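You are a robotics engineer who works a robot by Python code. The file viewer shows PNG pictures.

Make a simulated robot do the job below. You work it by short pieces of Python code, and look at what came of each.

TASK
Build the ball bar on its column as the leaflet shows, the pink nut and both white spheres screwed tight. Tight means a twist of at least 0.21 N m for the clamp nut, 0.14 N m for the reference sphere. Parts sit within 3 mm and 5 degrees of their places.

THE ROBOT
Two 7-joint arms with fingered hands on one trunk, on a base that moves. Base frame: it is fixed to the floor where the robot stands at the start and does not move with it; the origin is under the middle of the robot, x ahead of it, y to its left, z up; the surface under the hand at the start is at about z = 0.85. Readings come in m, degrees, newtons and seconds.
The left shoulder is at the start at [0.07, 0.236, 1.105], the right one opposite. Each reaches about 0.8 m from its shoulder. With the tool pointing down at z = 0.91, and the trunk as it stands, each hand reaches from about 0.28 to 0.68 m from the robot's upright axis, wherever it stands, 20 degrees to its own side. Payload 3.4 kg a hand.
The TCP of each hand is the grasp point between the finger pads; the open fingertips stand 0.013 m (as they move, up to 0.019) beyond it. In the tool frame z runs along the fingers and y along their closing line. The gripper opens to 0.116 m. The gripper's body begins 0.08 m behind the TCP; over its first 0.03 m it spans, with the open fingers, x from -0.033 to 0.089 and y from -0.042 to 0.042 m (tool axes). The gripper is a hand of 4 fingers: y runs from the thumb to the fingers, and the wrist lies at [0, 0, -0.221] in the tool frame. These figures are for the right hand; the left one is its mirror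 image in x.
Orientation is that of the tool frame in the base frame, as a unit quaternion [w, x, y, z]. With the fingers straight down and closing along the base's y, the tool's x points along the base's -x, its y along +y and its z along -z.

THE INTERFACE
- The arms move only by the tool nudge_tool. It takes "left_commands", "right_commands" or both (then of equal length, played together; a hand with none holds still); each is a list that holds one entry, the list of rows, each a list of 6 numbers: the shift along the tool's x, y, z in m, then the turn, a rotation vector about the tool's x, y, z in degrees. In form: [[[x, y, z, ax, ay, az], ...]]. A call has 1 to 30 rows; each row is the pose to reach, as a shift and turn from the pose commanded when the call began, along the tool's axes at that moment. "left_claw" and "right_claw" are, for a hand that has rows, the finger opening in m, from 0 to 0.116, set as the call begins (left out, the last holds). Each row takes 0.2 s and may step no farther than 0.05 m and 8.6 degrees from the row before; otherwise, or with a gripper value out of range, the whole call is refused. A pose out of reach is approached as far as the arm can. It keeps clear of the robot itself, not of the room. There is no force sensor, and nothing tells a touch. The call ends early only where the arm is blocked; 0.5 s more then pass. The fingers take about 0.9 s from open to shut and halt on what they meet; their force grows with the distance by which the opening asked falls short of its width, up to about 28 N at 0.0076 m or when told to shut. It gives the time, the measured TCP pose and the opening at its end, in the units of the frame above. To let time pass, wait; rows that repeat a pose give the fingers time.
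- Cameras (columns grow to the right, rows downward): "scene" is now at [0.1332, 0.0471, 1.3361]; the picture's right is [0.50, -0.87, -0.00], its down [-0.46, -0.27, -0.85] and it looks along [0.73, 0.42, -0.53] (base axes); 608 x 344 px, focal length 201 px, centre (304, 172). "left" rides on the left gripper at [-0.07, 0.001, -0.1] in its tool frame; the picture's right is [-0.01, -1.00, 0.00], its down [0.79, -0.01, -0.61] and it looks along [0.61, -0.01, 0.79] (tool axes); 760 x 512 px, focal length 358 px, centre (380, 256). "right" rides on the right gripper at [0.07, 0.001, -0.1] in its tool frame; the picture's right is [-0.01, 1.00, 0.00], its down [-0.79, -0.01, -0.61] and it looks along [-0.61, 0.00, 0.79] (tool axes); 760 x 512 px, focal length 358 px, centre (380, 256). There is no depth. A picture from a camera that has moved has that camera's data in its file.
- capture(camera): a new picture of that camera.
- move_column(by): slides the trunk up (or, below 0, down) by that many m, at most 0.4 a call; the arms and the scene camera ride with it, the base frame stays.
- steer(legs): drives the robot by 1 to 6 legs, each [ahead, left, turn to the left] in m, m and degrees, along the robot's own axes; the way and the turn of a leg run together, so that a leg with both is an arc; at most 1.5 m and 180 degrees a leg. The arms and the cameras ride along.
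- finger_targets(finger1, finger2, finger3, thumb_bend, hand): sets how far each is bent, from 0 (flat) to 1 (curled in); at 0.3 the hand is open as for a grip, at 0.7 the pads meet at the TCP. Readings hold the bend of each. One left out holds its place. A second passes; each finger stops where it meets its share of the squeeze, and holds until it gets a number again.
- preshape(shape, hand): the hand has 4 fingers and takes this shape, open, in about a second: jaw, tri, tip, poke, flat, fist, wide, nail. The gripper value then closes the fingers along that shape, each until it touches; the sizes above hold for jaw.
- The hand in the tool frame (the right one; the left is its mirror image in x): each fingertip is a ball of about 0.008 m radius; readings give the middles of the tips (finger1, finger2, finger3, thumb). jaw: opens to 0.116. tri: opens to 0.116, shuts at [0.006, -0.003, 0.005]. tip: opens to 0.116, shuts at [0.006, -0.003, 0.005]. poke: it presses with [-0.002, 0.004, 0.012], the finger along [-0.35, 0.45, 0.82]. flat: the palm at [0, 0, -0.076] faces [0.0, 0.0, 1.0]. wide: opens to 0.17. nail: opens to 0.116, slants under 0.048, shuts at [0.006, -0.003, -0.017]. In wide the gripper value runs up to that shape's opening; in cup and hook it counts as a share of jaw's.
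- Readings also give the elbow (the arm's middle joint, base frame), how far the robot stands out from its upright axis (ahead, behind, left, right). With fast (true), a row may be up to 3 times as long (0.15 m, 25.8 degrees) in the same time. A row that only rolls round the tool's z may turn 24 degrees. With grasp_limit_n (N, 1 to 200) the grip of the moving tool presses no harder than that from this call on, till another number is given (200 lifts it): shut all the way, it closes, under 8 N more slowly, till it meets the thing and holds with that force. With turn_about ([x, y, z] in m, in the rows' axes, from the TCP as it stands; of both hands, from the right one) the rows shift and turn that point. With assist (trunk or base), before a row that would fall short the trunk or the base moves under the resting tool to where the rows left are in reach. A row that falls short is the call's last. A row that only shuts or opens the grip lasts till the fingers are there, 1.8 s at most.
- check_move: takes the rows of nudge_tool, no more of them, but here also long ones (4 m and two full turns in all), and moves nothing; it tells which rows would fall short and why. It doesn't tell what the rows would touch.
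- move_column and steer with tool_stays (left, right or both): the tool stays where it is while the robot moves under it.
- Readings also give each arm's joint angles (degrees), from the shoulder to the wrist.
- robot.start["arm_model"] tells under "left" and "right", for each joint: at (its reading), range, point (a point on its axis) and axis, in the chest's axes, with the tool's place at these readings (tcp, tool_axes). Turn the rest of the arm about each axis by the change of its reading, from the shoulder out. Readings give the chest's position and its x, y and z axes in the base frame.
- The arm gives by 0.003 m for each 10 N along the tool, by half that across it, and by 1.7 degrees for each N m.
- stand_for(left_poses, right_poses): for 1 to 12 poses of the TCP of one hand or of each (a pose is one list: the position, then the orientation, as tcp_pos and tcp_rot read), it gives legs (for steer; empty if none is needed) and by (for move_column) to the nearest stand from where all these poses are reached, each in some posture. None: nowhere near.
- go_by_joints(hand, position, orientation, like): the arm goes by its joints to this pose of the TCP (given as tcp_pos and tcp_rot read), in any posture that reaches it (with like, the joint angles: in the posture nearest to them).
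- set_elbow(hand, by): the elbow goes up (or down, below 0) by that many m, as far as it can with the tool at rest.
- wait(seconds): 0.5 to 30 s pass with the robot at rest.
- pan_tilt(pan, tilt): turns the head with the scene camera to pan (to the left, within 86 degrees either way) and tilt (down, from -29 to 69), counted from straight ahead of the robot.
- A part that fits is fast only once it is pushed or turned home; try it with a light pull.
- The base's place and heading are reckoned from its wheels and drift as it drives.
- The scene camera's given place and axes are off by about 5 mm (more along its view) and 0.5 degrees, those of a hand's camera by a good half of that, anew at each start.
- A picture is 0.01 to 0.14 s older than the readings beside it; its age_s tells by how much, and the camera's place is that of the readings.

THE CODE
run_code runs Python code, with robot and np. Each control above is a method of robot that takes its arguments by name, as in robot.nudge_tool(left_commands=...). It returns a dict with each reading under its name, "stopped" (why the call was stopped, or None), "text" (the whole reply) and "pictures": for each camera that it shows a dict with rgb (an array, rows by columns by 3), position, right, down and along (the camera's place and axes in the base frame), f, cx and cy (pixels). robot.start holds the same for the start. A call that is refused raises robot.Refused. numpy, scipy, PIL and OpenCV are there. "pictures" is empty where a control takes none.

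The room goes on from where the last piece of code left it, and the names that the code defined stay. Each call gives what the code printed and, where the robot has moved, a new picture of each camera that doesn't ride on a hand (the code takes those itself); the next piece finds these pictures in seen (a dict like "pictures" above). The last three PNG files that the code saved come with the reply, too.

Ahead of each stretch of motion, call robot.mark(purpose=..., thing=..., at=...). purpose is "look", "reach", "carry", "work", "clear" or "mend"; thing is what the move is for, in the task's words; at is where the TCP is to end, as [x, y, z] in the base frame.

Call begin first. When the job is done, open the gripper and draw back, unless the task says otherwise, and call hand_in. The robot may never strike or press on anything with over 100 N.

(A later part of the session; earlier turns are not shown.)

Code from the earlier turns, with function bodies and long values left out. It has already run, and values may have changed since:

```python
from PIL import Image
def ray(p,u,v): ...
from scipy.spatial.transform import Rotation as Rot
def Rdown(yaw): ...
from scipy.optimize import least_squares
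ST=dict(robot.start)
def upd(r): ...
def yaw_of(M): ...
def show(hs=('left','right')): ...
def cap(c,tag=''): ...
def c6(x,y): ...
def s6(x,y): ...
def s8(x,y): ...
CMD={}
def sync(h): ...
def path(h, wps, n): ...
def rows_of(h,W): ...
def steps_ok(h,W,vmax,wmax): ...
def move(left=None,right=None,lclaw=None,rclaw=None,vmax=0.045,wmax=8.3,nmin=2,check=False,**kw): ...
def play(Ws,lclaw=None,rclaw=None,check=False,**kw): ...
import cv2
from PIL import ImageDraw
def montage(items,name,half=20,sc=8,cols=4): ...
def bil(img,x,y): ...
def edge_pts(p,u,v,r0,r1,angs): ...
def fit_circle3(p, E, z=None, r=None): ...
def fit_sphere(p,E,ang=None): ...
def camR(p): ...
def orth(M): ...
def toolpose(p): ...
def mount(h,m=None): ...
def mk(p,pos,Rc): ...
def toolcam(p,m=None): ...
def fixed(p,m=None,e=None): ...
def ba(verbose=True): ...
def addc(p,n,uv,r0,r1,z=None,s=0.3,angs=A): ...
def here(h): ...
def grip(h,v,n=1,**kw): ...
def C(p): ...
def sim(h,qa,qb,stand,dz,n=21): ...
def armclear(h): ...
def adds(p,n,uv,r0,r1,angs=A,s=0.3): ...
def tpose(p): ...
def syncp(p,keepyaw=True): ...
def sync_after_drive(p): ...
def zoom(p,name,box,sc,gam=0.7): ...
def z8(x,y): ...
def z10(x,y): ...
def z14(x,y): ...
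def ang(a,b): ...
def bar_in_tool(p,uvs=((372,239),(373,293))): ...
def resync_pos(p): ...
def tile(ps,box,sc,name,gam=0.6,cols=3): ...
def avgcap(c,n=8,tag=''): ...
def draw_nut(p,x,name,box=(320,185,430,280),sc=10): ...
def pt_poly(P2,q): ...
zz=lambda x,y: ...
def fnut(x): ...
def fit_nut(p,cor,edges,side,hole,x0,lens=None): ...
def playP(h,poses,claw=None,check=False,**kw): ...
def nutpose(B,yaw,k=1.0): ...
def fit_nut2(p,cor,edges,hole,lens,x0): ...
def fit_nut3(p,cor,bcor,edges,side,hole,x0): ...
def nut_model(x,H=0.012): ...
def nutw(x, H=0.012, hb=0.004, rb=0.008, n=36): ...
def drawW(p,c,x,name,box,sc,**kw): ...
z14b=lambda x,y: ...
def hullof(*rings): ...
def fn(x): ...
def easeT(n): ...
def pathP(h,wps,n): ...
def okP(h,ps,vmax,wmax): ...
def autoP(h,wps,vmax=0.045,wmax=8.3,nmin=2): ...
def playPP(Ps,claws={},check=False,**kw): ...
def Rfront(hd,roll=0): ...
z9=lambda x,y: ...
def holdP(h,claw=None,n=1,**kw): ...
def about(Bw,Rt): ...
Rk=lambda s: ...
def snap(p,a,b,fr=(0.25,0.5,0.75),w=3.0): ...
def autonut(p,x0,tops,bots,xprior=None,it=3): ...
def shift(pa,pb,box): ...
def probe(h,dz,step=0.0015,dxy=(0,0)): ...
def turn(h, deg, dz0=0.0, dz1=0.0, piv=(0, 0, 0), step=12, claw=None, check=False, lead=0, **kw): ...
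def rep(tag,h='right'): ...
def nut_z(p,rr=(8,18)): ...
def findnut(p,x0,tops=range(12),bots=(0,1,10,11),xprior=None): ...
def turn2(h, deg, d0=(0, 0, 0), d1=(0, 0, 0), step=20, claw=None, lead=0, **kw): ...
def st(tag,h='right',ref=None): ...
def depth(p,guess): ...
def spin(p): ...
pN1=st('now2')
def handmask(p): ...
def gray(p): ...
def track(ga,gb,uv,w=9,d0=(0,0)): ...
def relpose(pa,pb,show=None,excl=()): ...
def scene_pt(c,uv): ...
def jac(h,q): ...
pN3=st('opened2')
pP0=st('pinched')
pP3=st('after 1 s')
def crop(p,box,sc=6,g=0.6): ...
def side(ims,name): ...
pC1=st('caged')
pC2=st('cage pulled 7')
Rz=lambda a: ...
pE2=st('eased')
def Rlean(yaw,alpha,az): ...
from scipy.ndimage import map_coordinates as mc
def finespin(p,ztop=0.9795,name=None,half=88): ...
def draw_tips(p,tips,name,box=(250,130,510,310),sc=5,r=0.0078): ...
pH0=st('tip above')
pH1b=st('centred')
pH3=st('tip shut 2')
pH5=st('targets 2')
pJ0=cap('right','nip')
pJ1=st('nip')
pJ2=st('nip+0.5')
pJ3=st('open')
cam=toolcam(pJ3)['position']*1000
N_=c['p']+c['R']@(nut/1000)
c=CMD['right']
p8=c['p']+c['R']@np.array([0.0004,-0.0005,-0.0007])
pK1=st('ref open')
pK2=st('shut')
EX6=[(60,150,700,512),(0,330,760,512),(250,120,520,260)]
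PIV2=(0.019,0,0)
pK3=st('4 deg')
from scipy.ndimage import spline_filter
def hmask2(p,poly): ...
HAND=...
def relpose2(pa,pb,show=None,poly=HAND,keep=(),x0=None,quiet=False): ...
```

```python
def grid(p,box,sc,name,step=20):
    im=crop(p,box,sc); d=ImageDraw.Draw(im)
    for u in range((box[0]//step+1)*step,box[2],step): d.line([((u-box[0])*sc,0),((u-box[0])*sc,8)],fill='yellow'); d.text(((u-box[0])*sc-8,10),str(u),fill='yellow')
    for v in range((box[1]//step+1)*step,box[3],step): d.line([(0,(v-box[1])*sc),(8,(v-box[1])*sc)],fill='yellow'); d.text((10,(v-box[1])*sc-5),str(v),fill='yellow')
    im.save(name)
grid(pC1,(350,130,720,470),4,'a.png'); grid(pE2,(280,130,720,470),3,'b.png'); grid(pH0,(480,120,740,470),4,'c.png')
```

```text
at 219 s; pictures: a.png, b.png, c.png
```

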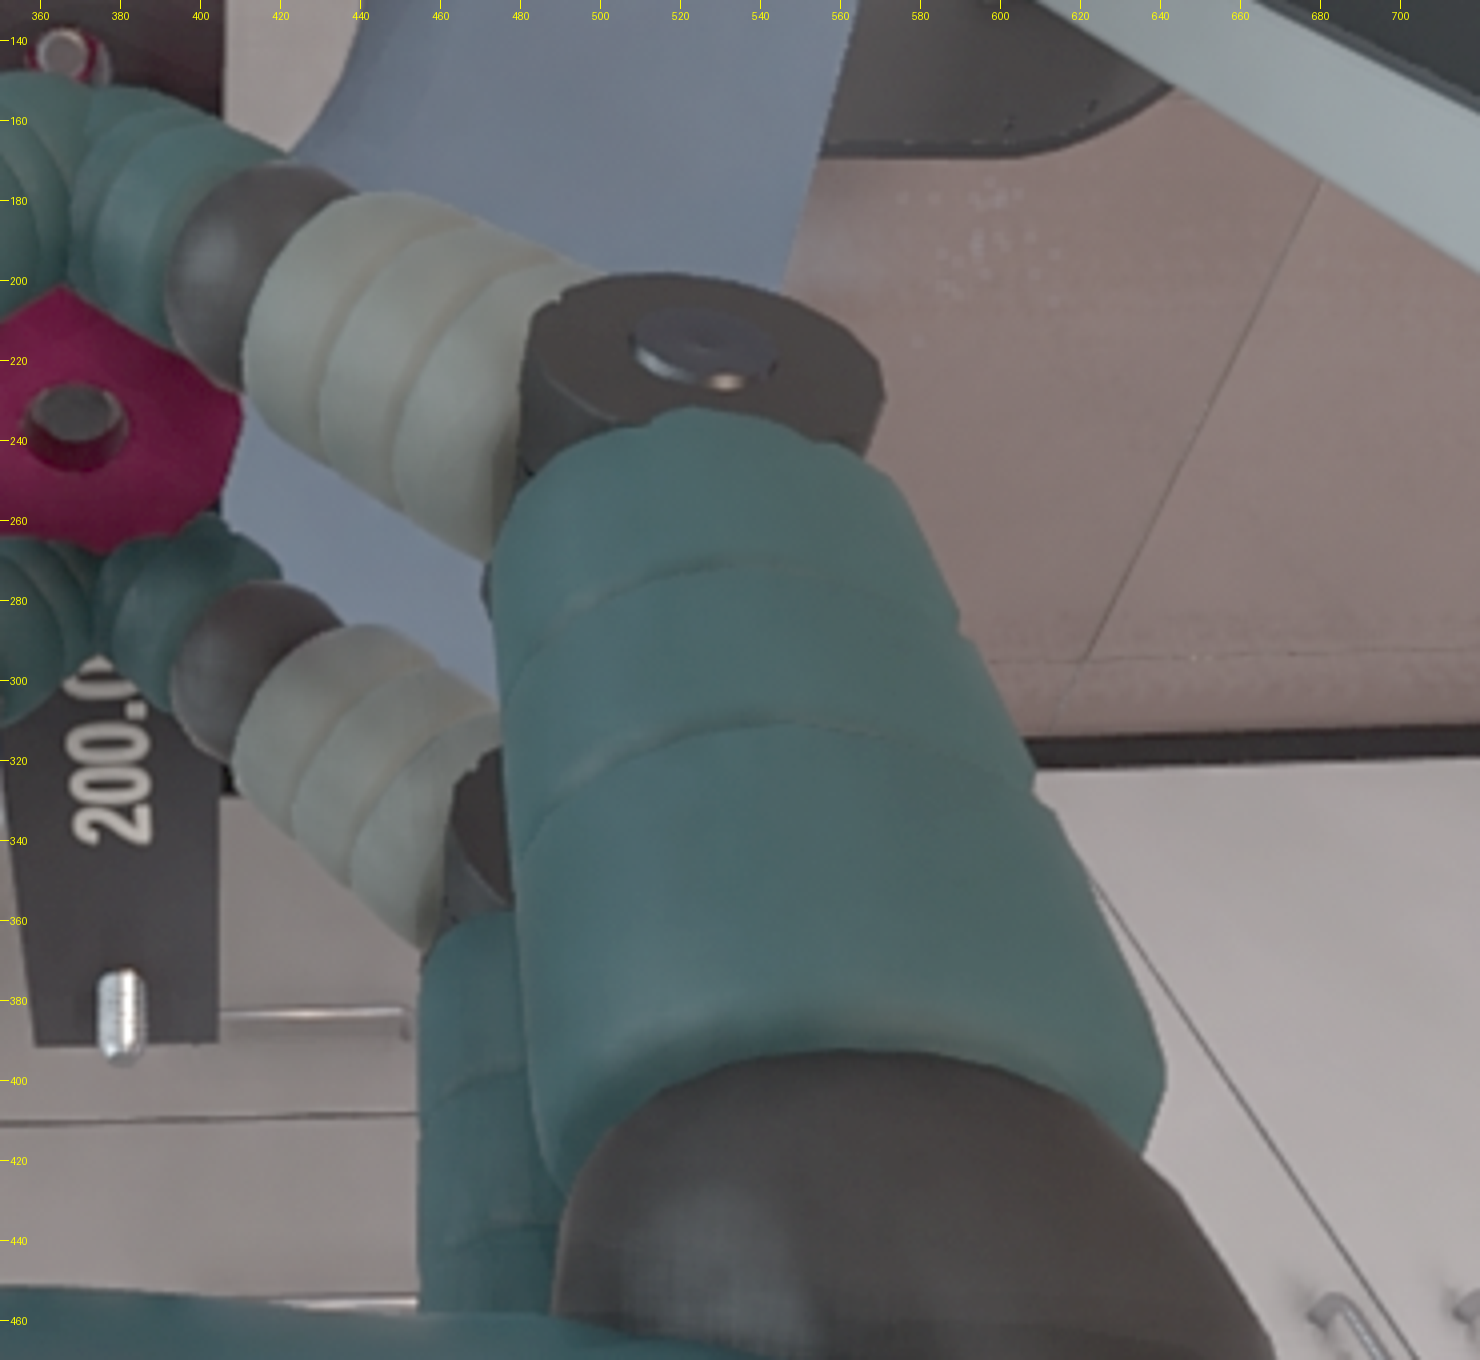

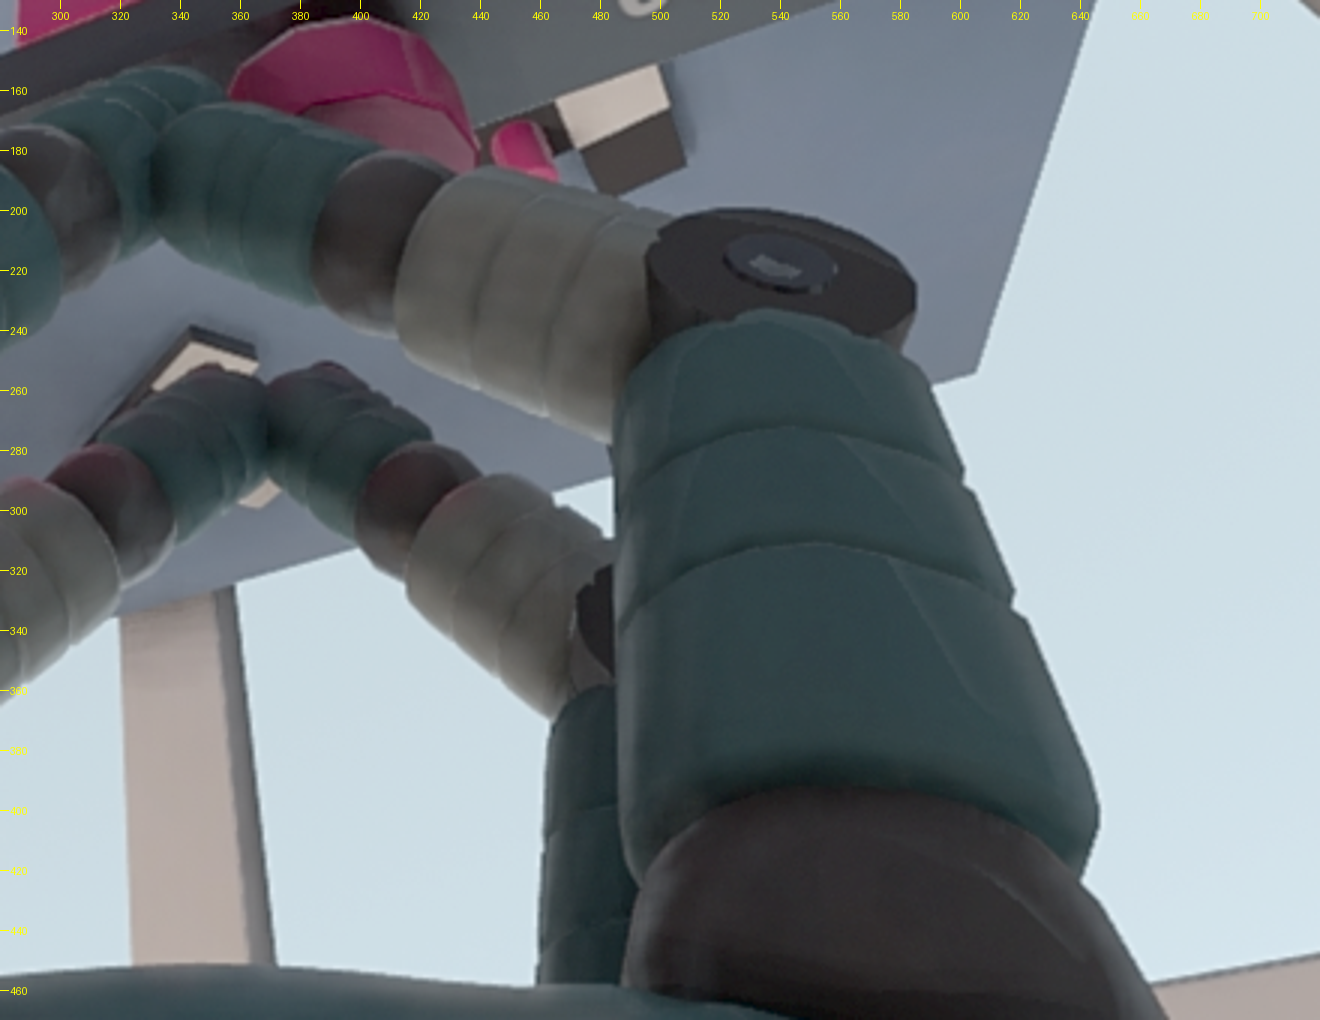

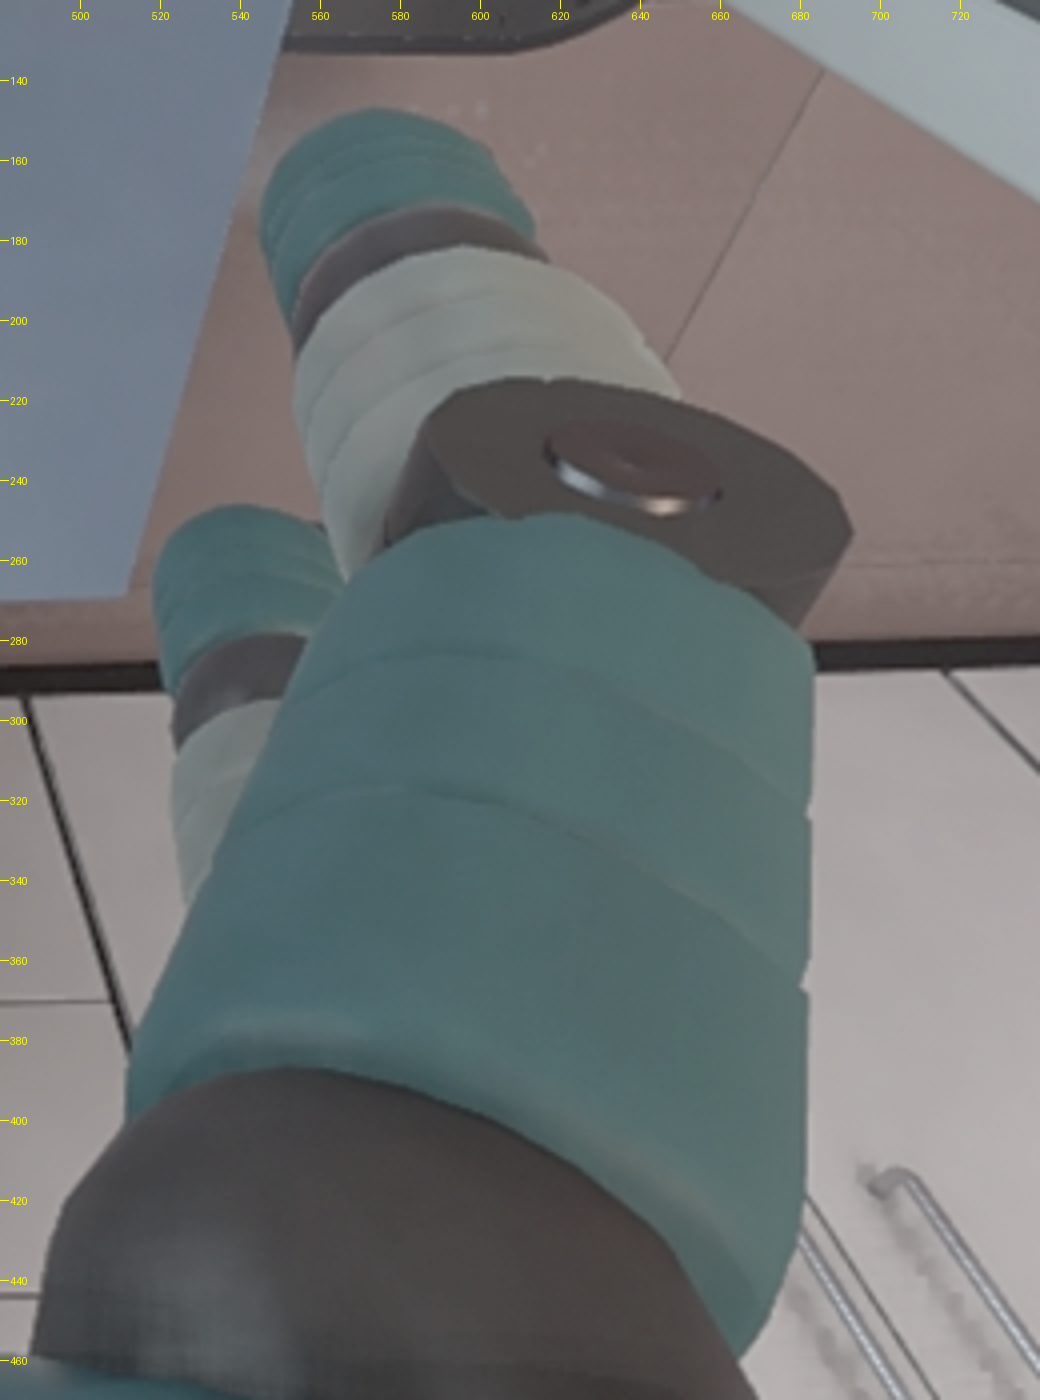

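```python
t=toolcam(pC1)
def onx(u,v,x): d=ray(t,u,v); return (t['position']+d*(x-t['position'][0])/d[0])*1000
def rad(p1,p2,x=0.019):
    a,b=ray(t,*p1),ray(t,*p2); m=(a+b)/np.linalg.norm(a+b); L=(x-t['position'][0])/m[0]; return np.round((t['position']+m*L)*1000,1),round(1000*L*np.sin(np.arccos(a@b)/2),1)
print('bend .72: DIP',rad((391.5,199),(449,199)),rad((421,171),(416,228)))
print('middle a',rad((455,179),(424,241)),'middle b',rad((494,196),(458,263)))
print('prox end',rad((474,270),(580,262)),'prox base',rad((483,405),(640,385)))
print('PIP side',onx(526,216,0.0295),'MCP',rad((488,462),(668,468)))
print('bend .78: DIP',rad((383,212),(443,212)),'PIP',onx(540,217,0.0295))
print('bend .31: DIP',rad((553,203),(622,197)),'PIP',onx(638,236,0.0295))
```

```text
bend .72: DIP (array([ 19. ,  15.2, -10.1]), np.float64(7.9)) (array([ 19. ,  14.7, -10.6]), np.float64(7.8))
middle a (array([ 19. ,  19.6, -16.6]), np.float64(8.9)) middle b (array([ 19. ,  27.2, -26.1]), np.float64(9.0))
prox end (array([ 19. ,  34.4, -40.1]), np.float64(10.3)) prox base (array([ 19. ,  29.4, -69.8]), np.float64(10.4))
PIP side [ 29.5     33.2098 -37.1763] MCP (array([ 19. ,  27.5, -79.1]), np.float64(9.8))
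bend .78: DIP (array([ 19. ,  12.6, -17.2]), np.float64(7.8)) PIP [ 29.5     35.8443 -37.5971]
bend .31: DIP (array([ 19. ,  60.5, -11.5]), np.float64(8.2)) PIP [ 29.5     51.2462 -44.5184]
at 219 s; pictures: none, as the robot has not moved
```

```python
AP=13.7; HW=AP*np.tan(np.pi/12)
def contacts(P,r,spin):
    out=[]
    for k in range(12):
        a=np.radians(spin+15+30*k); n=np.array([np.cos(a),np.sin(a)]); tt=np.array([-n[1],n[0]])
        q=np.clip(P@n,4.35,AP)*n+np.clip(P@tt,-HW,HW)*tt; d=np.linalg.norm(P-q)
        if d<r: nn=(P-q)/d; out.append((q-nn*(r-d)/2,nn,r-d))
    return out
def wrench(Ps,r,spin,k,mu,slip=1):
    T=0;N=0;F=np.zeros(2)
    for P in Ps:
        for q,n,pen in contacts(np.array(P,float),r,spin):
            tt=np.array([-n[1],n[0]])*slip; f=k*pen*(-n+mu*tt); T+=q[0]*f[1]-q[1]*f[0]; N+=k*pen; F+=f
    return T/1000,N,F
from scipy.optimize import brentq
k=14/-wrench([(0,18.4)],7.8,-2.6,1,0)[2][1]; print('k',k)
Pc=[(19.0,2.4),(-19.0,3.9),(-18.6,-2.3),(19.6,-2.6)]; Nc=wrench(np.array(Pc)-[0.25,0.3],7.8,-4.2,k,0)[1]; print('cage N',Nc)
for mu in (0.2,0.3,0.45):
    print('mu',mu,'pull',mu*Nc)
    Pj=np.array([(19.9,3.5),(-18.8,4.2),(-19.6,-0.8),(20.4,-2.2)])-[0.4,1.2]
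    print(' cage',[round(wrench(Pj,7.8,s,k,mu)[0],3) for s in range(-30,0,3)])
    Pj=np.array([(19.2,5),(-19,5),(-19,-5),(19.2,-5)])
    print(' cage in phase',[round(wrench(Pj,7.8,s,k,mu)[0],3) for s in range(-30,0,3)])
    o=[]
    for s in range(-30,0,3):
        y=brentq(lambda y:wrench([(0,y)],7.8,s,k,mu)[2][1]+14,14.2,21); o.append((round(2*wrench([(0,y)],7.8,s,k,mu)[0],3),round(y,1)))
    print(' pinch',o)
    print(' knuckle',[round(wrench([(19.5,0),(-19.5,0)],10.35,s,k,mu)[0]+wrench([(19.5,0),(-19.5,0)],9,s,k,mu)[0],3) for s in range(-30,0,3)],wrench([(19.5,0)],10.35,0,k,0)[1]+wrench([(19.5,0)],9,0,k,0)[1])
```

```text
k 2.0114680338448414
cage N 38.915794051605054
mu 0.2 pull 7.783158810321011
 cage [np.float64(0.066), np.float64(0.06), np.float64(0.063), np.float64(0.071), np.float64(0.071), np.float64(0.068), np.float64(0.075), np.float64(0.077), np.float64(0.079), np.float64(0.072)]
 cage in phase [np.float64(0.058), np.float64(-0.028), np.float64(-0.057), np.float64(-0.049), np.float64(-0.001), np.float64(0.094), np.float64(0.181), np.float64(0.209), np.float64(0.194), np.float64(0.147)]
 pinch [(np.float64(0.07), 18.5), (np.float64(0.168), 18.2), (np.float64(0.198), 17.9), (np.float64(0.163), 17.9), (np.float64(0.114), 17.8), (np.float64(0.059), 17.9), (np.float64(0.007), 18.0), (np.float64(-0.034), 18.1), (np.float64(-0.06), 18.3), (np.float64(-0.019), 18.5)]
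 knuckle [np.float64(0.169), np.float64(0.3), np.float64(0.33), np.float64(0.279), np.float64(0.215), np.float64(0.146), np.float64(0.081), np.float64(0.026), np.float64(-0.014), np.float64(0.03)] 35.999248537126505
mu 0.3 pull 11.674738215481517
 cage [np.float64(0.101), np.float64(0.095), np.float64(0.098), np.float64(0.107), np.float64(0.107), np.float64(0.103), np.float64(0.11), np.float64(0.112), np.float64(0.114), np.float64(0.107)]
 cage in phase [np.float64(0.088), np.float64(0.002), np.float64(-0.023), np.float64(-0.01), np.float64(0.044), np.float64(0.141), np.float64(0.226), np.float64(0.249), np.float64(0.229), np.float64(0.177)]
 pinch [(np.float64(0.105), 18.5), (np.float64(0.208), 18.1), (np.float64(0.235), 17.8), (np.float64(0.198), 17.8), (np.float64(0.145), 17.8), (np.float64(0.088), 17.9), (np.float64(0.036), 18.0), (np.float64(-0.004), 18.2), (np.float64(-0.026), 18.3), (np.float64(0.015), 18.5)]
 knuckle [np.float64(0.254), np.float64(0.383), np.float64(0.408), np.float64(0.355), np.float64(0.289), np.float64(0.22), np.float64(0.155), np.float64(0.102), np.float64(0.065), np.float64(0.113)] 35.999248537126505
mu 0.45 pull 17.512107323222274
 cage [np.float64(0.152), np.float64(0.147), np.float64(0.151), np.float64(0.161), np.float64(0.159), np.float64(0.156), np.float64(0.162), np.float64(0.166), np.float64(0.166), np.float64(0.158)]
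 cage in phase [np.float64(0.131), np.float64(0.046), np.float64(0.029), np.float64(0.05), np.float64(0.111), np.float64(0.212), np.float64(0.293), np.float64(0.309), np.float64(0.28), np.float64(0.222)]
 pinch [(np.float64(0.157), 18.5), (np.float64(0.273), 18.0), (np.float64(0.294), 17.7), (np.float64(0.252), 17.7), (np.float64(0.193), 17.7), (np.float64(0.132), 17.9), (np.float64(0.079), 18.1), (np.float64(0.039), 18.3), (np.float64(0.022), 18.5), (np.float64(0.064), 18.6)]
 knuckle [np.float64(0.38), np.float64(0.506), np.float64(0.527), np.float64(0.469), np.float64(0.4), np.float64(0.33), np.float64(0.266), np.float64(0.216), np.float64(0.183), np.float64(0.237)] 35.999248537126505
at 219 s; pictures: none, as the robot has not moved
```

```python
for y in (2.6,3.2,3.8,4.2,4.6,5,5.5,6,6.5,7):
    Pj=np.array([(19.2,y),(-19,y),(-19,-y),(19.2,-y)])-[0.1,0]
    T=[wrench(Pj,7.8,s,k,0.32)[0] for s in np.arange(-30,0,1.)]; print(y,round(max(T),3),'at spin',np.argmax(T)-30,'N',round(wrench(Pj,7.8,np.argmax(T)-30,k,0)[1],1),np.round(T[::3],2))
```

```text
2.6 0.17 at spin -4 N 38.7 [0.14 0.13 0.13 0.15 0.15 0.15 0.14 0.15 0.17 0.16]
3.2 0.213 at spin -7 N 37.6 [0.13 0.09 0.07 0.09 0.12 0.15 0.18 0.21 0.21 0.17]
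3.8 0.256 at spin -8 N 35.1 [0.11 0.06 0.02 0.03 0.09 0.16 0.21 0.25 0.24 0.18]
4.2 0.269 at spin -8 N 33.5 [0.11 0.04 0.   0.01 0.07 0.16 0.23 0.27 0.24 0.19]
4.6 0.267 at spin -9 N 33.4 [ 0.1   0.02 -0.02 -0.    0.06  0.15  0.24  0.27  0.25  0.19]
5 0.26 at spin -10 N 33.0 [ 0.09  0.01 -0.02 -0.    0.05  0.15  0.23  0.26  0.24  0.18]
5.5 0.239 at spin -9 N 29.8 [ 0.08  0.01 -0.01  0.    0.05  0.14  0.22  0.24  0.22  0.17]
6 0.211 at spin -8 N 26.3 [ 0.08  0.02 -0.    0.01  0.06  0.13  0.19  0.21  0.19  0.14]
6.5 0.173 at spin -8 N 23.6 [0.07 0.04 0.01 0.03 0.07 0.11 0.15 0.17 0.17 0.11]
7 0.132 at spin -8 N 20.5 [0.07 0.05 0.03 0.05 0.08 0.1  0.12 0.13 0.13 0.09]
at 219 s; pictures: none, as the robot has not moved
```

```python
c=CMD['right']; R9=Rdown(34); p9=N_+np.array([0,0,-0.0015])
robot.mark(purpose='reach',thing='pink nut',at=[float(v) for v in p9])
ps=[(c['p'],c['R'])]*2+autoP('right',[(p9,R9)],vmax=0.01)
playPP({'right':ps},claws={'right':0.04})
pL0=st('open 34')
xx=autonut(pL0,[1,0,-3,0,0,0],tops=list(range(12)),bots=[0,11]); nut=cam+(xx[:3]-cam)*1.02; print(nut)
c=CMD['right']; p9=c['p']+c['R']@np.array([(nut[0]-0.2)/1000,nut[1]/1000,0])
robot.mark(purpose='work',thing='pink nut',at=[float(v) for v in p9])
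playPP({'right':[(p9,c['R'])]*2},claws={'right':0.0},grasp_limit_n=19); upd(robot.wait(seconds=1.5))
pL1=st('caged 19'); print(ST['right_fingertips'],ST['right_bend'])
relpose2(pL0,pL1)
side([crop(q,(280,140,470,330),4) for q in (pL0,pL1)],'a.png')
```

```text
open 34 tcp-ref [-0.7 -0.6 -1.3] tcp-cmd [-0.3  1.6  0.3] yaw 34.0 lag -0.08 q [44.5, 22.3, -63.0, 92.1, -131.4, 95.6, 113.0] tips y [0.0277, 0.0286, -0.0267, -0.0278] t 221.2
[ 1.35 -0.36 -4.45  0.39  2.71  0.11] 61.3 [0.2 0.1 0.4 0.8 0.5 1.7]
[ 0.0538 -0.4488 -2.5616]
caged 19 tcp-ref [-0.7 -1.  -1.3] tcp-cmd [-0.7  1.5  0.3] yaw 34.0 lag 0.02 q [44.6, 22.3, -63.1, 92.0, -131.4, 95.6, 112.9] tips y [0.0048, 0.0062, -0.0036, -0.0073] t 224.9
[[0.0198, 0.0048, 0.0032], [-0.0184, 0.0062, 0.0036], [-0.0194, -0.0036, 0.0039], [0.0196, -0.0073, 0.0039]] [0.72, 0.71, 0.72, 0.74]
open 34 -> caged 19 shift [ 0.26 -0.34  0.02] turn [-0.024  0.011 -0.086] sd [0.008 0.011 0.011 0.002 0.003 0.002] 239 / 277
at 225 s; pictures: scene, a.png
```

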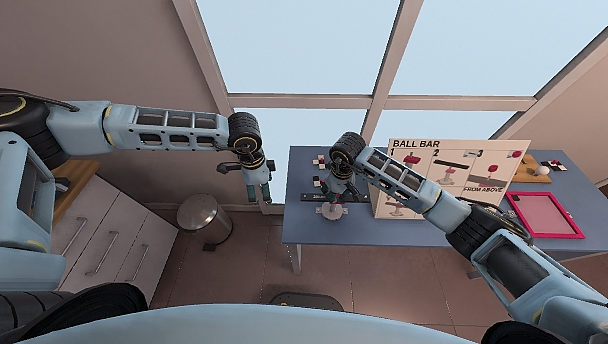

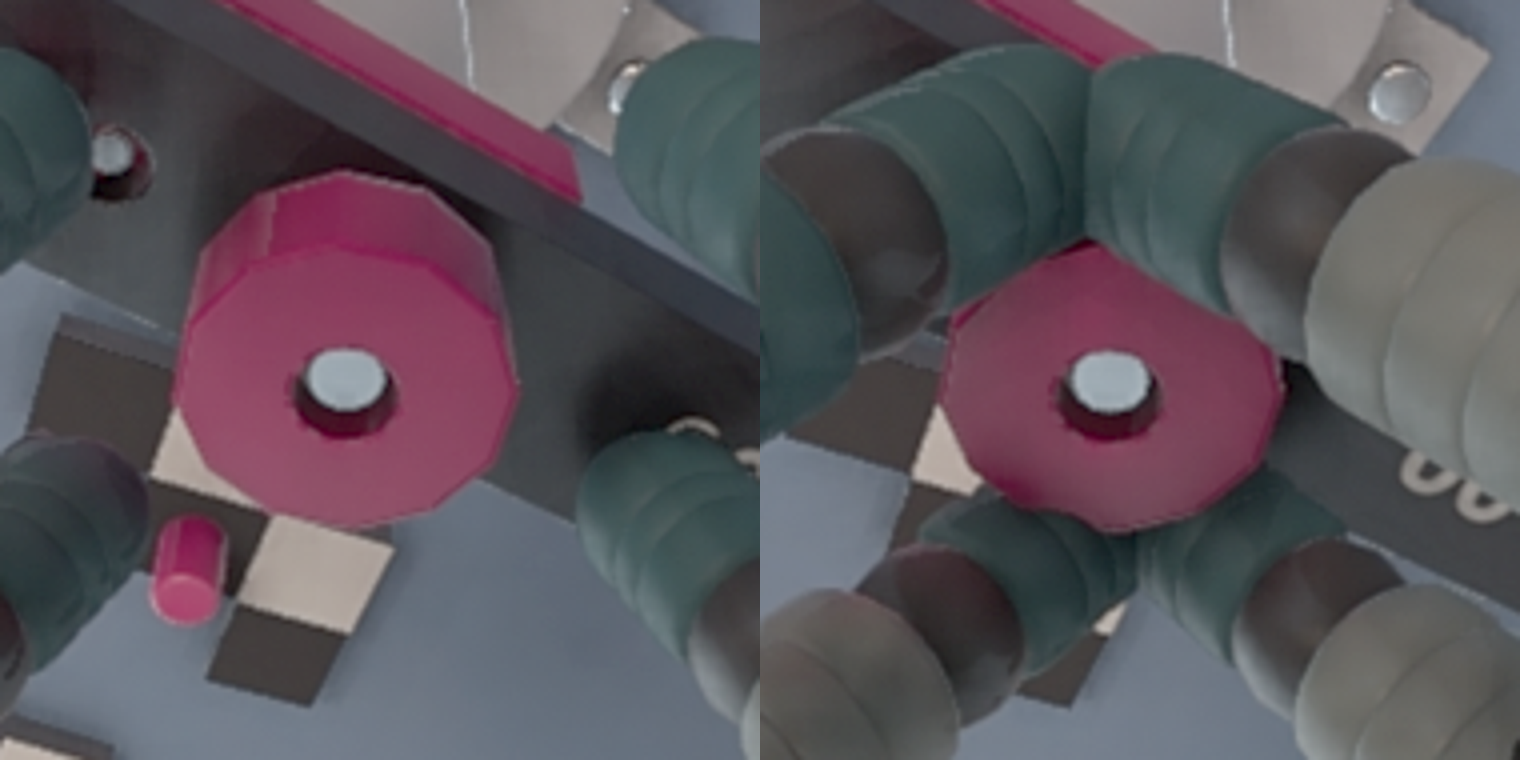

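```python
holdP('right',0.0,n=1,grasp_limit_n=24); upd(robot.wait(seconds=1.0))
pL2=st('caged 24'); print(ST['right_fingertips'],ST['right_bend'])
relpose2(pL0,pL2)
side([crop(q,(280,140,470,330),4) for q in (pL1,pL2)],'a.png')
```

```text
caged 24 tcp-ref [-0.9 -1.2 -0.8] tcp-cmd [-0.9  1.3  0.8] yaw 34.0 lag -0.01 q [44.6, 22.3, -63.0, 92.0, -131.4, 95.5, 112.9] tips y [0.0048, 0.0062, -0.0034, -0.0055] t 226.4
[[0.0198, 0.0048, 0.0032], [-0.0184, 0.0062, 0.0036], [-0.0191, -0.0034, 0.0033], [0.019, -0.0055, 0.0029]] [0.72, 0.71, 0.72, 0.75]
open 34 -> caged 24 shift [ 0.32 -0.4   0.05] turn [-0.028  0.001 -0.086] sd [0.008 0.011 0.01  0.002 0.003 0.002] 246 / 279
at 226 s; pictures: scene, a.png
```

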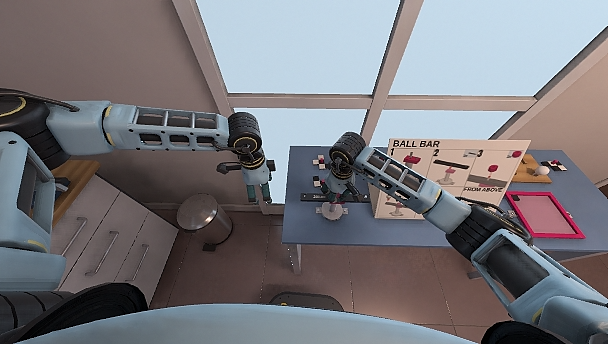

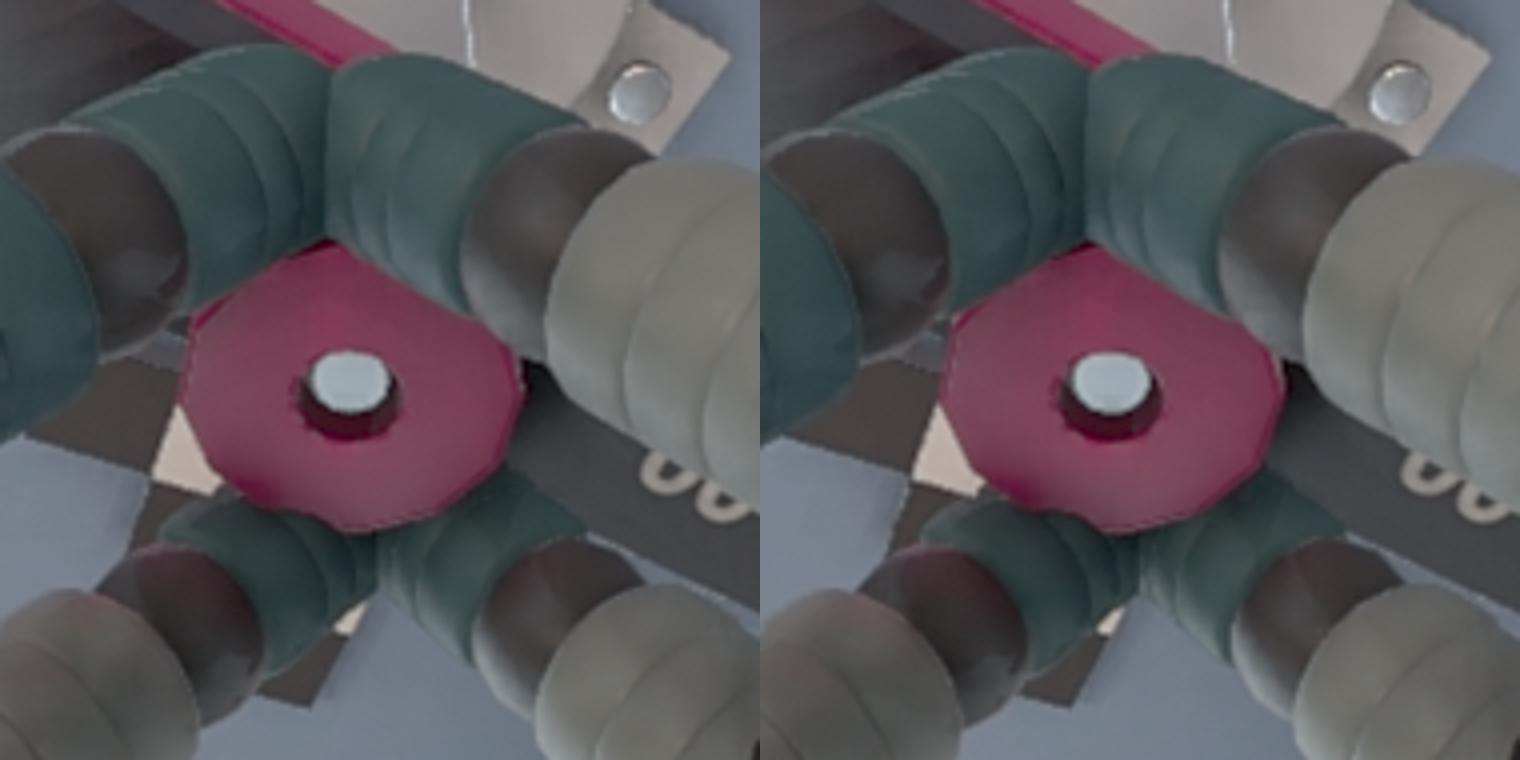

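```python
tot=0; LG=[]; prev=pL2; acc=-0.086
for dg in (9,3,3):
    turn('right',dg,step=3); upd(robot.wait(seconds=0.6)); tot+=dg
    q=st('%d deg'%tot); x=relpose2(prev,q,quiet=True); acc+=x[5]; prev=q; LG.append(q)
    print('   wind-up %.3f'%(tot-acc),'shift',np.round(x[:3],2),ST['right_fingertips'])
side([crop(q,(280,140,470,330),3) for q in LG],'a.png')
```

```text
9 deg tcp-ref [-0.7 -0.6 -0.2] tcp-cmd [-0.6  1.9  1.4] yaw 25.0 lag 0.46 q [43.6, 21.7, -61.6, 91.9, -132.3, 96.5, 120.7] tips y [0.003, 0.0062, -0.0034, -0.0055] t 228.4
   wind-up 0.362 shift [-0.31 -0.24 -0.02] [[0.0183, 0.003, 0.002], [-0.0184, 0.0062, 0.0036], [-0.0191, -0.0034, 0.0033], [0.019, -0.0055, 0.0029]]
12 deg tcp-ref [-0.8 -0.2 -0.9] tcp-cmd [-0.7  2.3  0.7] yaw 22.0 lag 0.25 q [43.1, 21.6, -61.1, 92.2, -133.0, 96.6, 123.8] tips y [0.003, 0.0062, -0.0034, -0.0055] t 229.8
   wind-up 0.190 shift [0.03 0.02 0.01] [[0.0183, 0.003, 0.002], [-0.0184, 0.0062, 0.0036], [-0.0191, -0.0034, 0.0033], [0.019, -0.0055, 0.0029]]
15 deg tcp-ref [ 0.2 -0.8 -0.5] tcp-cmd [0.2 1.7 1.1] yaw 19.0 lag 0.03 q [42.7, 21.6, -60.6, 92.3, -133.3, 96.9, 126.6] tips y [0.003, 0.0062, -0.0034, -0.0055] t 231.7
   wind-up 0.002 shift [ 0.02 -0.37 -0.21] [[0.0183, 0.003, 0.002], [-0.0184, 0.0062, 0.0036], [-0.0191, -0.0034, 0.0033], [0.019, -0.0055, 0.0029]]
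at 232 s; pictures: scene, a.png
```

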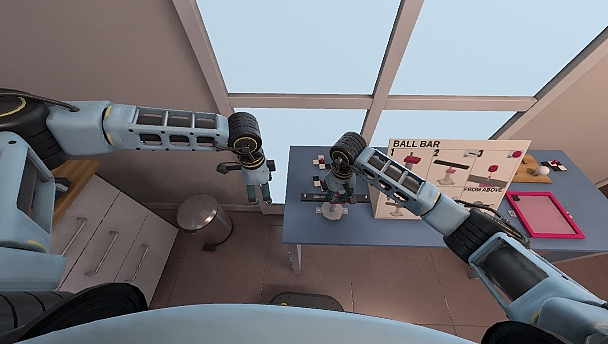

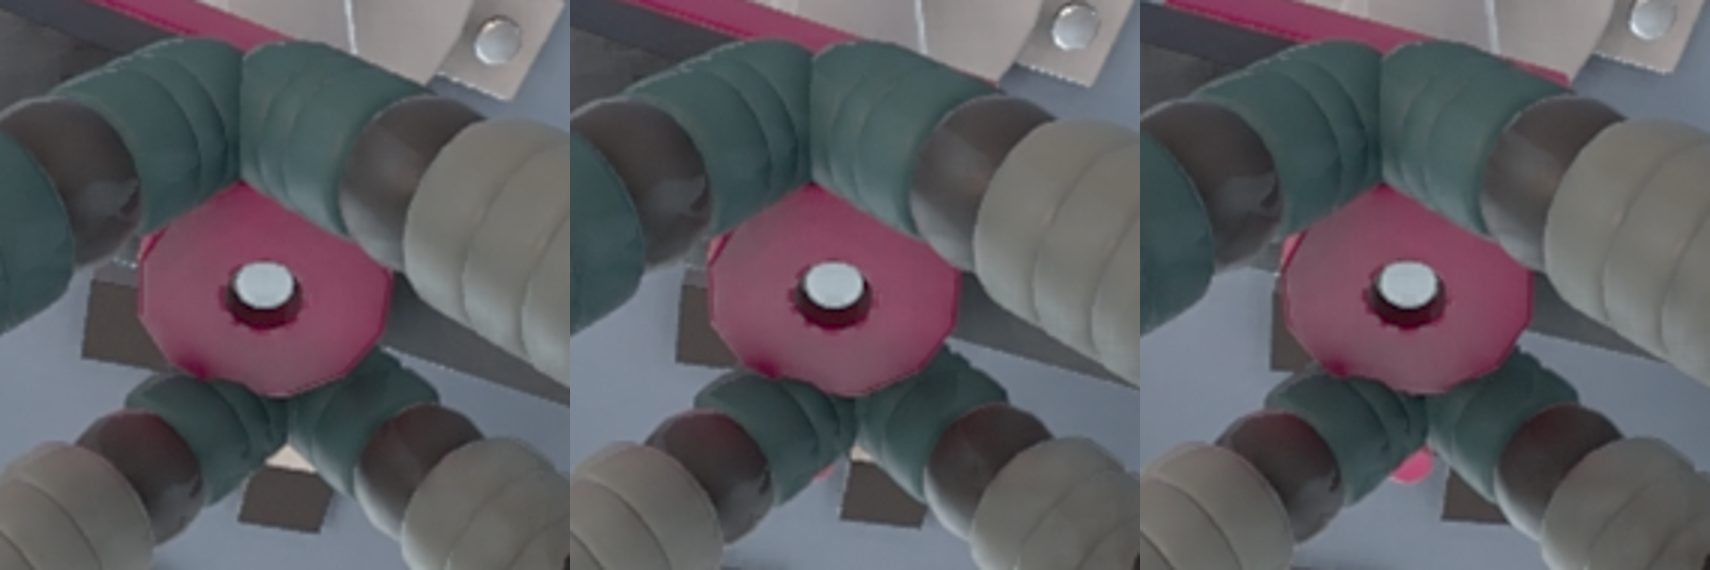

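```python
for dg in (9,9,2):
    turn('right',dg,step=4 if dg>5 else 1.5); 
    if tot+dg>30: upd(robot.wait(seconds=0.8))
    tot+=dg
    q=st('%d deg'%tot); x=relpose2(prev,q,quiet=True); acc+=x[5]; prev=q; LG.append(q)
    print('   wind-up %.3f'%(tot-acc),'shift',np.round(x[:3],2),ST['right_fingertips'])
side([crop(q,(280,140,470,330),3) for q in LG[-3:]],'a.png')
```

```text
24 deg tcp-ref [ 0.2 -2.4 -0.9] tcp-cmd [0.3 0.1 0.7] yaw 10.0 lag 0.33 q [41.7, 20.9, -59.1, 92.0, -134.5, 97.8, 134.5] tips y [0.003, 0.005, -0.0022, -0.0062] t 232.8
   wind-up 0.066 shift [-0.3  -1.44  0.46] [[0.0183, 0.003, 0.002], [-0.019, 0.005, 0.0038], [-0.0194, -0.0022, 0.0026], [0.0179, -0.0062, 0.003]]
33 deg tcp-ref [-0.3 -0.7  0.1] tcp-cmd [-0.3  1.8  1.7] yaw 1.0 lag 0.30 q [40.5, 20.1, -57.6, 91.9, -135.8, 98.6, 142.8] tips y [0.0023, 0.005, -0.0022, -0.0048] t 234.6
   wind-up -0.040 shift [-0.09  1.    0.03] [[0.0188, 0.0023, 0.0023], [-0.019, 0.005, 0.0038], [-0.0194, -0.0022, 0.0026], [0.0183, -0.0048, 0.0024]]
35 deg tcp-ref [-1.  -0.2 -0.6] tcp-cmd [-1.   2.3  1. ] yaw -1.0 lag 0.03 q [40.3, 19.9, -57.3, 91.9, -136.2, 98.9, 144.9] tips y [0.0013, 0.005, -0.0016, -0.0056] t 236.2
   wind-up -0.284 shift [0.1  0.27 0.02] [[0.0193, 0.0013, 0.0015], [-0.019, 0.005, 0.0038], [-0.0196, -0.0016, 0.0031], [0.0193, -0.0056, 0.0024]]
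at 236 s; pictures: scene, a.png
```

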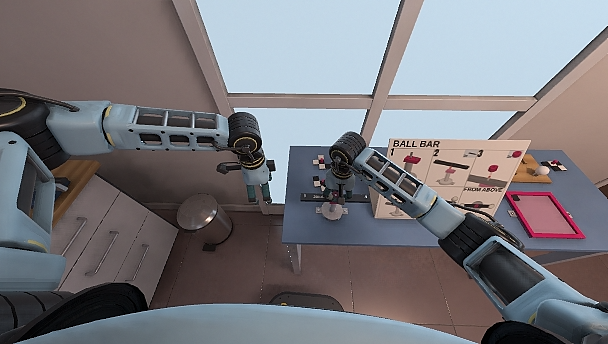

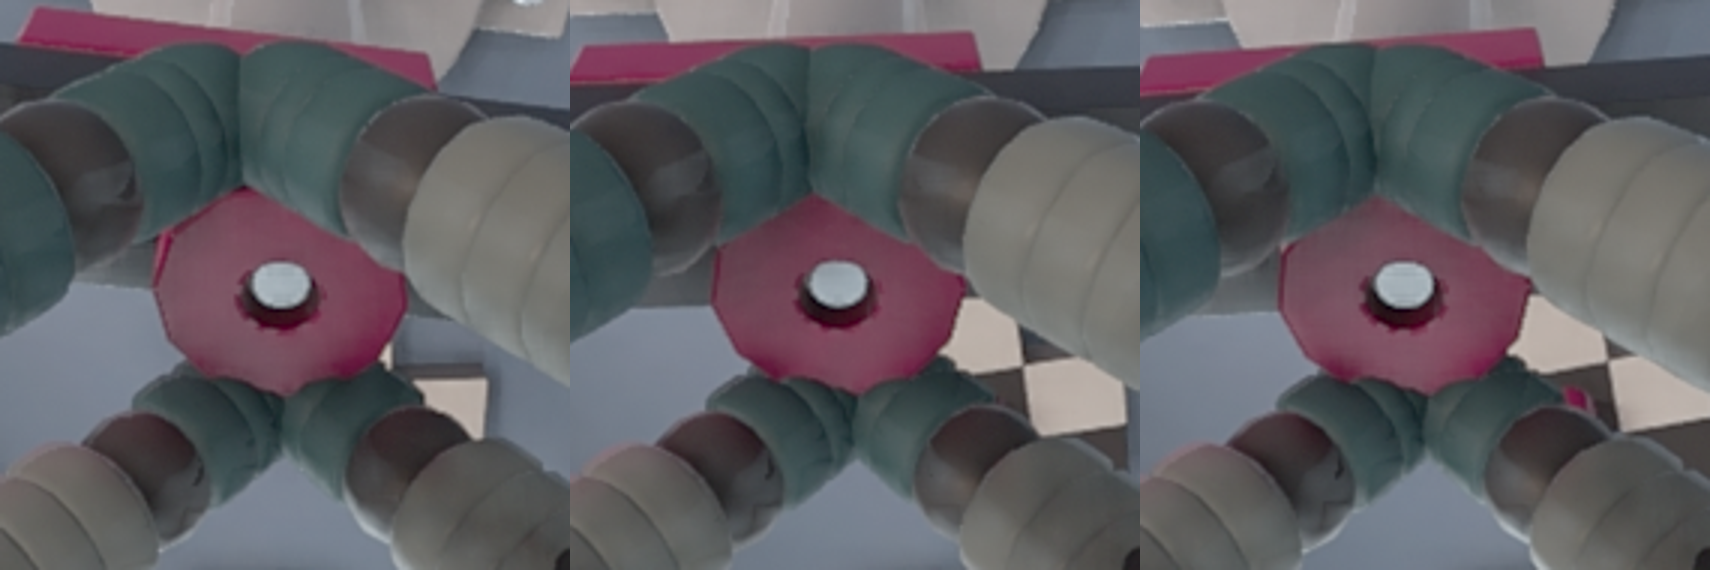

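```python
robot.mark(purpose='clear',thing='pink nut',at=[float(v) for v in CMD['right']['p']])
pM0=st('before opening'); relpose2(prev,pM0)
holdP('right',0.036,n=3); upd(robot.wait(seconds=0.8)); pM1=st('opened')
x=relpose2(pM0,pM1,'a.png'); finespin(pM1)
for a,b in [(pL0,LG[0]),(pL0,LG[1]),(pL0,LG[2]),(LG[2],LG[3]),(LG[3],LG[4]),(LG[4],pM1),(LG[3],pM1),(pL0,pM1),(pJ3,pL0)]:
    x=relpose2(a,b); y=relpose2(b,a)
```

```text
before opening tcp-ref [-1.  -0.2 -0.6] tcp-cmd [-1.   2.3  1. ] yaw -1.0 lag 0.03 q [40.3, 19.9, -57.3, 91.9, -136.2, 98.9, 144.9] tips y [0.0013, 0.005, -0.0016, -0.0056] t 236.2
35 deg -> before opening shift [-0. -0. -0.] turn [-0.  0.  0.] sd [0.004 0.004 0.004 0.001 0.002 0.001] 286 / 286
opened tcp-ref [-0.1 -0.7 -0.5] tcp-cmd [-0.1  1.8  1.1] yaw -1.0 lag -0.12 q [40.3, 19.8, -57.2, 91.9, -136.1, 99.0, 144.9] tips y [0.026, 0.0272, -0.0251, -0.0259] t 238.3
before opening -> opened shift [-0.12  0.08 -0.4 ] turn [0.005 0.029 0.093] sd [0.009 0.01  0.008 0.003 0.004 0.002] 212 / 282
opened vertex at 4.94 deg amp 0.153 res 0.059 ctr [-1.6 -0.7]
open 34 -> 9 deg shift [ 0.07 -0.7  -0.  ] turn [-0.149  0.262  8.635] sd [0.088 0.137 0.127 0.044 0.033 0.049] 109 / 137
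9 deg -> open 34 shift [-0.23  0.44  0.21] turn [ 0.124 -0.211 -8.483] sd [0.033 0.119 0.102 0.028 0.021 0.027] 112 / 148
open 34 -> 12 deg shift [ 0.08 -0.73  0.03] turn [ 0.022 -0.052 11.818] sd [0.132 0.206 0.173 0.075 0.041 0.079] 97 / 113
12 deg -> open 34 shift [0.37 0.15 0.79] turn [ -0.123  -0.174 -12.131] sd [0.086 0.195 0.174 0.072 0.038 0.066] 84 / 113
open 34 -> 15 deg shift [ 0.1  -1.11  0.  ] turn [ 0.021  0.043 15.035] sd [0.186 0.318 0.249 0.131 0.064 0.11 ] 85 / 96
15 deg -> open 34 shift [ 0.35 -0.02  0.88] turn [ -0.322  -0.266 -15.206] sd [0.077 0.286 0.234 0.105 0.024 0.079] 72 / 93
15 deg -> 24 deg shift [-0.3  -1.44  0.46] turn [-0.028  0.374  8.936] sd [0.055 0.114 0.078 0.036 0.017 0.019] 134 / 164
24 deg -> 15 deg shift [ 0.39  1.65 -0.49] turn [ 0.035 -0.377 -8.876] sd [0.052 0.125 0.078 0.035 0.018 0.016] 125 / 154
24 deg -> 33 deg shift [-0.09  1.    0.03] turn [-0.135  0.069  9.106] sd [0.065 0.163 0.108 0.048 0.015 0.019] 131 / 150
33 deg -> 24 deg shift [-0.36 -1.31  0.45] turn [ 0.103 -0.039 -9.075] sd [0.064 0.171 0.117 0.043 0.011 0.017] 123 / 138
33 deg -> opened shift [ 0.02  0.3  -0.36] turn [-0.065  0.015  2.331] sd [0.02  0.05  0.039 0.018 0.007 0.007] 158 / 231
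opened -> 33 deg shift [ 0.03 -0.31  0.45] turn [ 0.03   0.03  -2.278] sd [0.022 0.049 0.042 0.015 0.007 0.007] 148 / 222
24 deg -> opened shift [ 0.21  1.96 -0.64] turn [ 0.135 -0.068 11.536] sd [0.099 0.273 0.192 0.08  0.033 0.026] 120 / 134
opened -> 24 deg shift [-0.4  -1.9   0.84] turn [ -0.019  -0.084 -11.455] sd [0.09  0.314 0.24  0.082 0.021 0.03 ] 101 / 117
open 34 -> opened shift [-2.73 -2.72 -2.07] turn [-0.804  0.896 37.347] sd [0.849 1.604 1.225 0.727 0.191 0.401] 32 / 33
opened -> open 34 shift [-3.02 -8.6   4.08] turn [ -4.338  -0.496 -35.886] sd [1.076 2.304 1.783 1.411 0.211 0.268] 18 / 22
open -> open 34 shift [-1.16  0.6   1.78] turn [ 0.155 -0.131 17.018] sd [0.297 0.398 0.367 0.13  0.129 0.064] 96 / 102
open 34 -> open shift [ 0.73 -0.58 -1.77] turn [ -0.07    0.219 -16.928] sd [0.148 0.428 0.381 0.152 0.053 0.044] 72 / 82
at 238 s; pictures: scene, a.png
```

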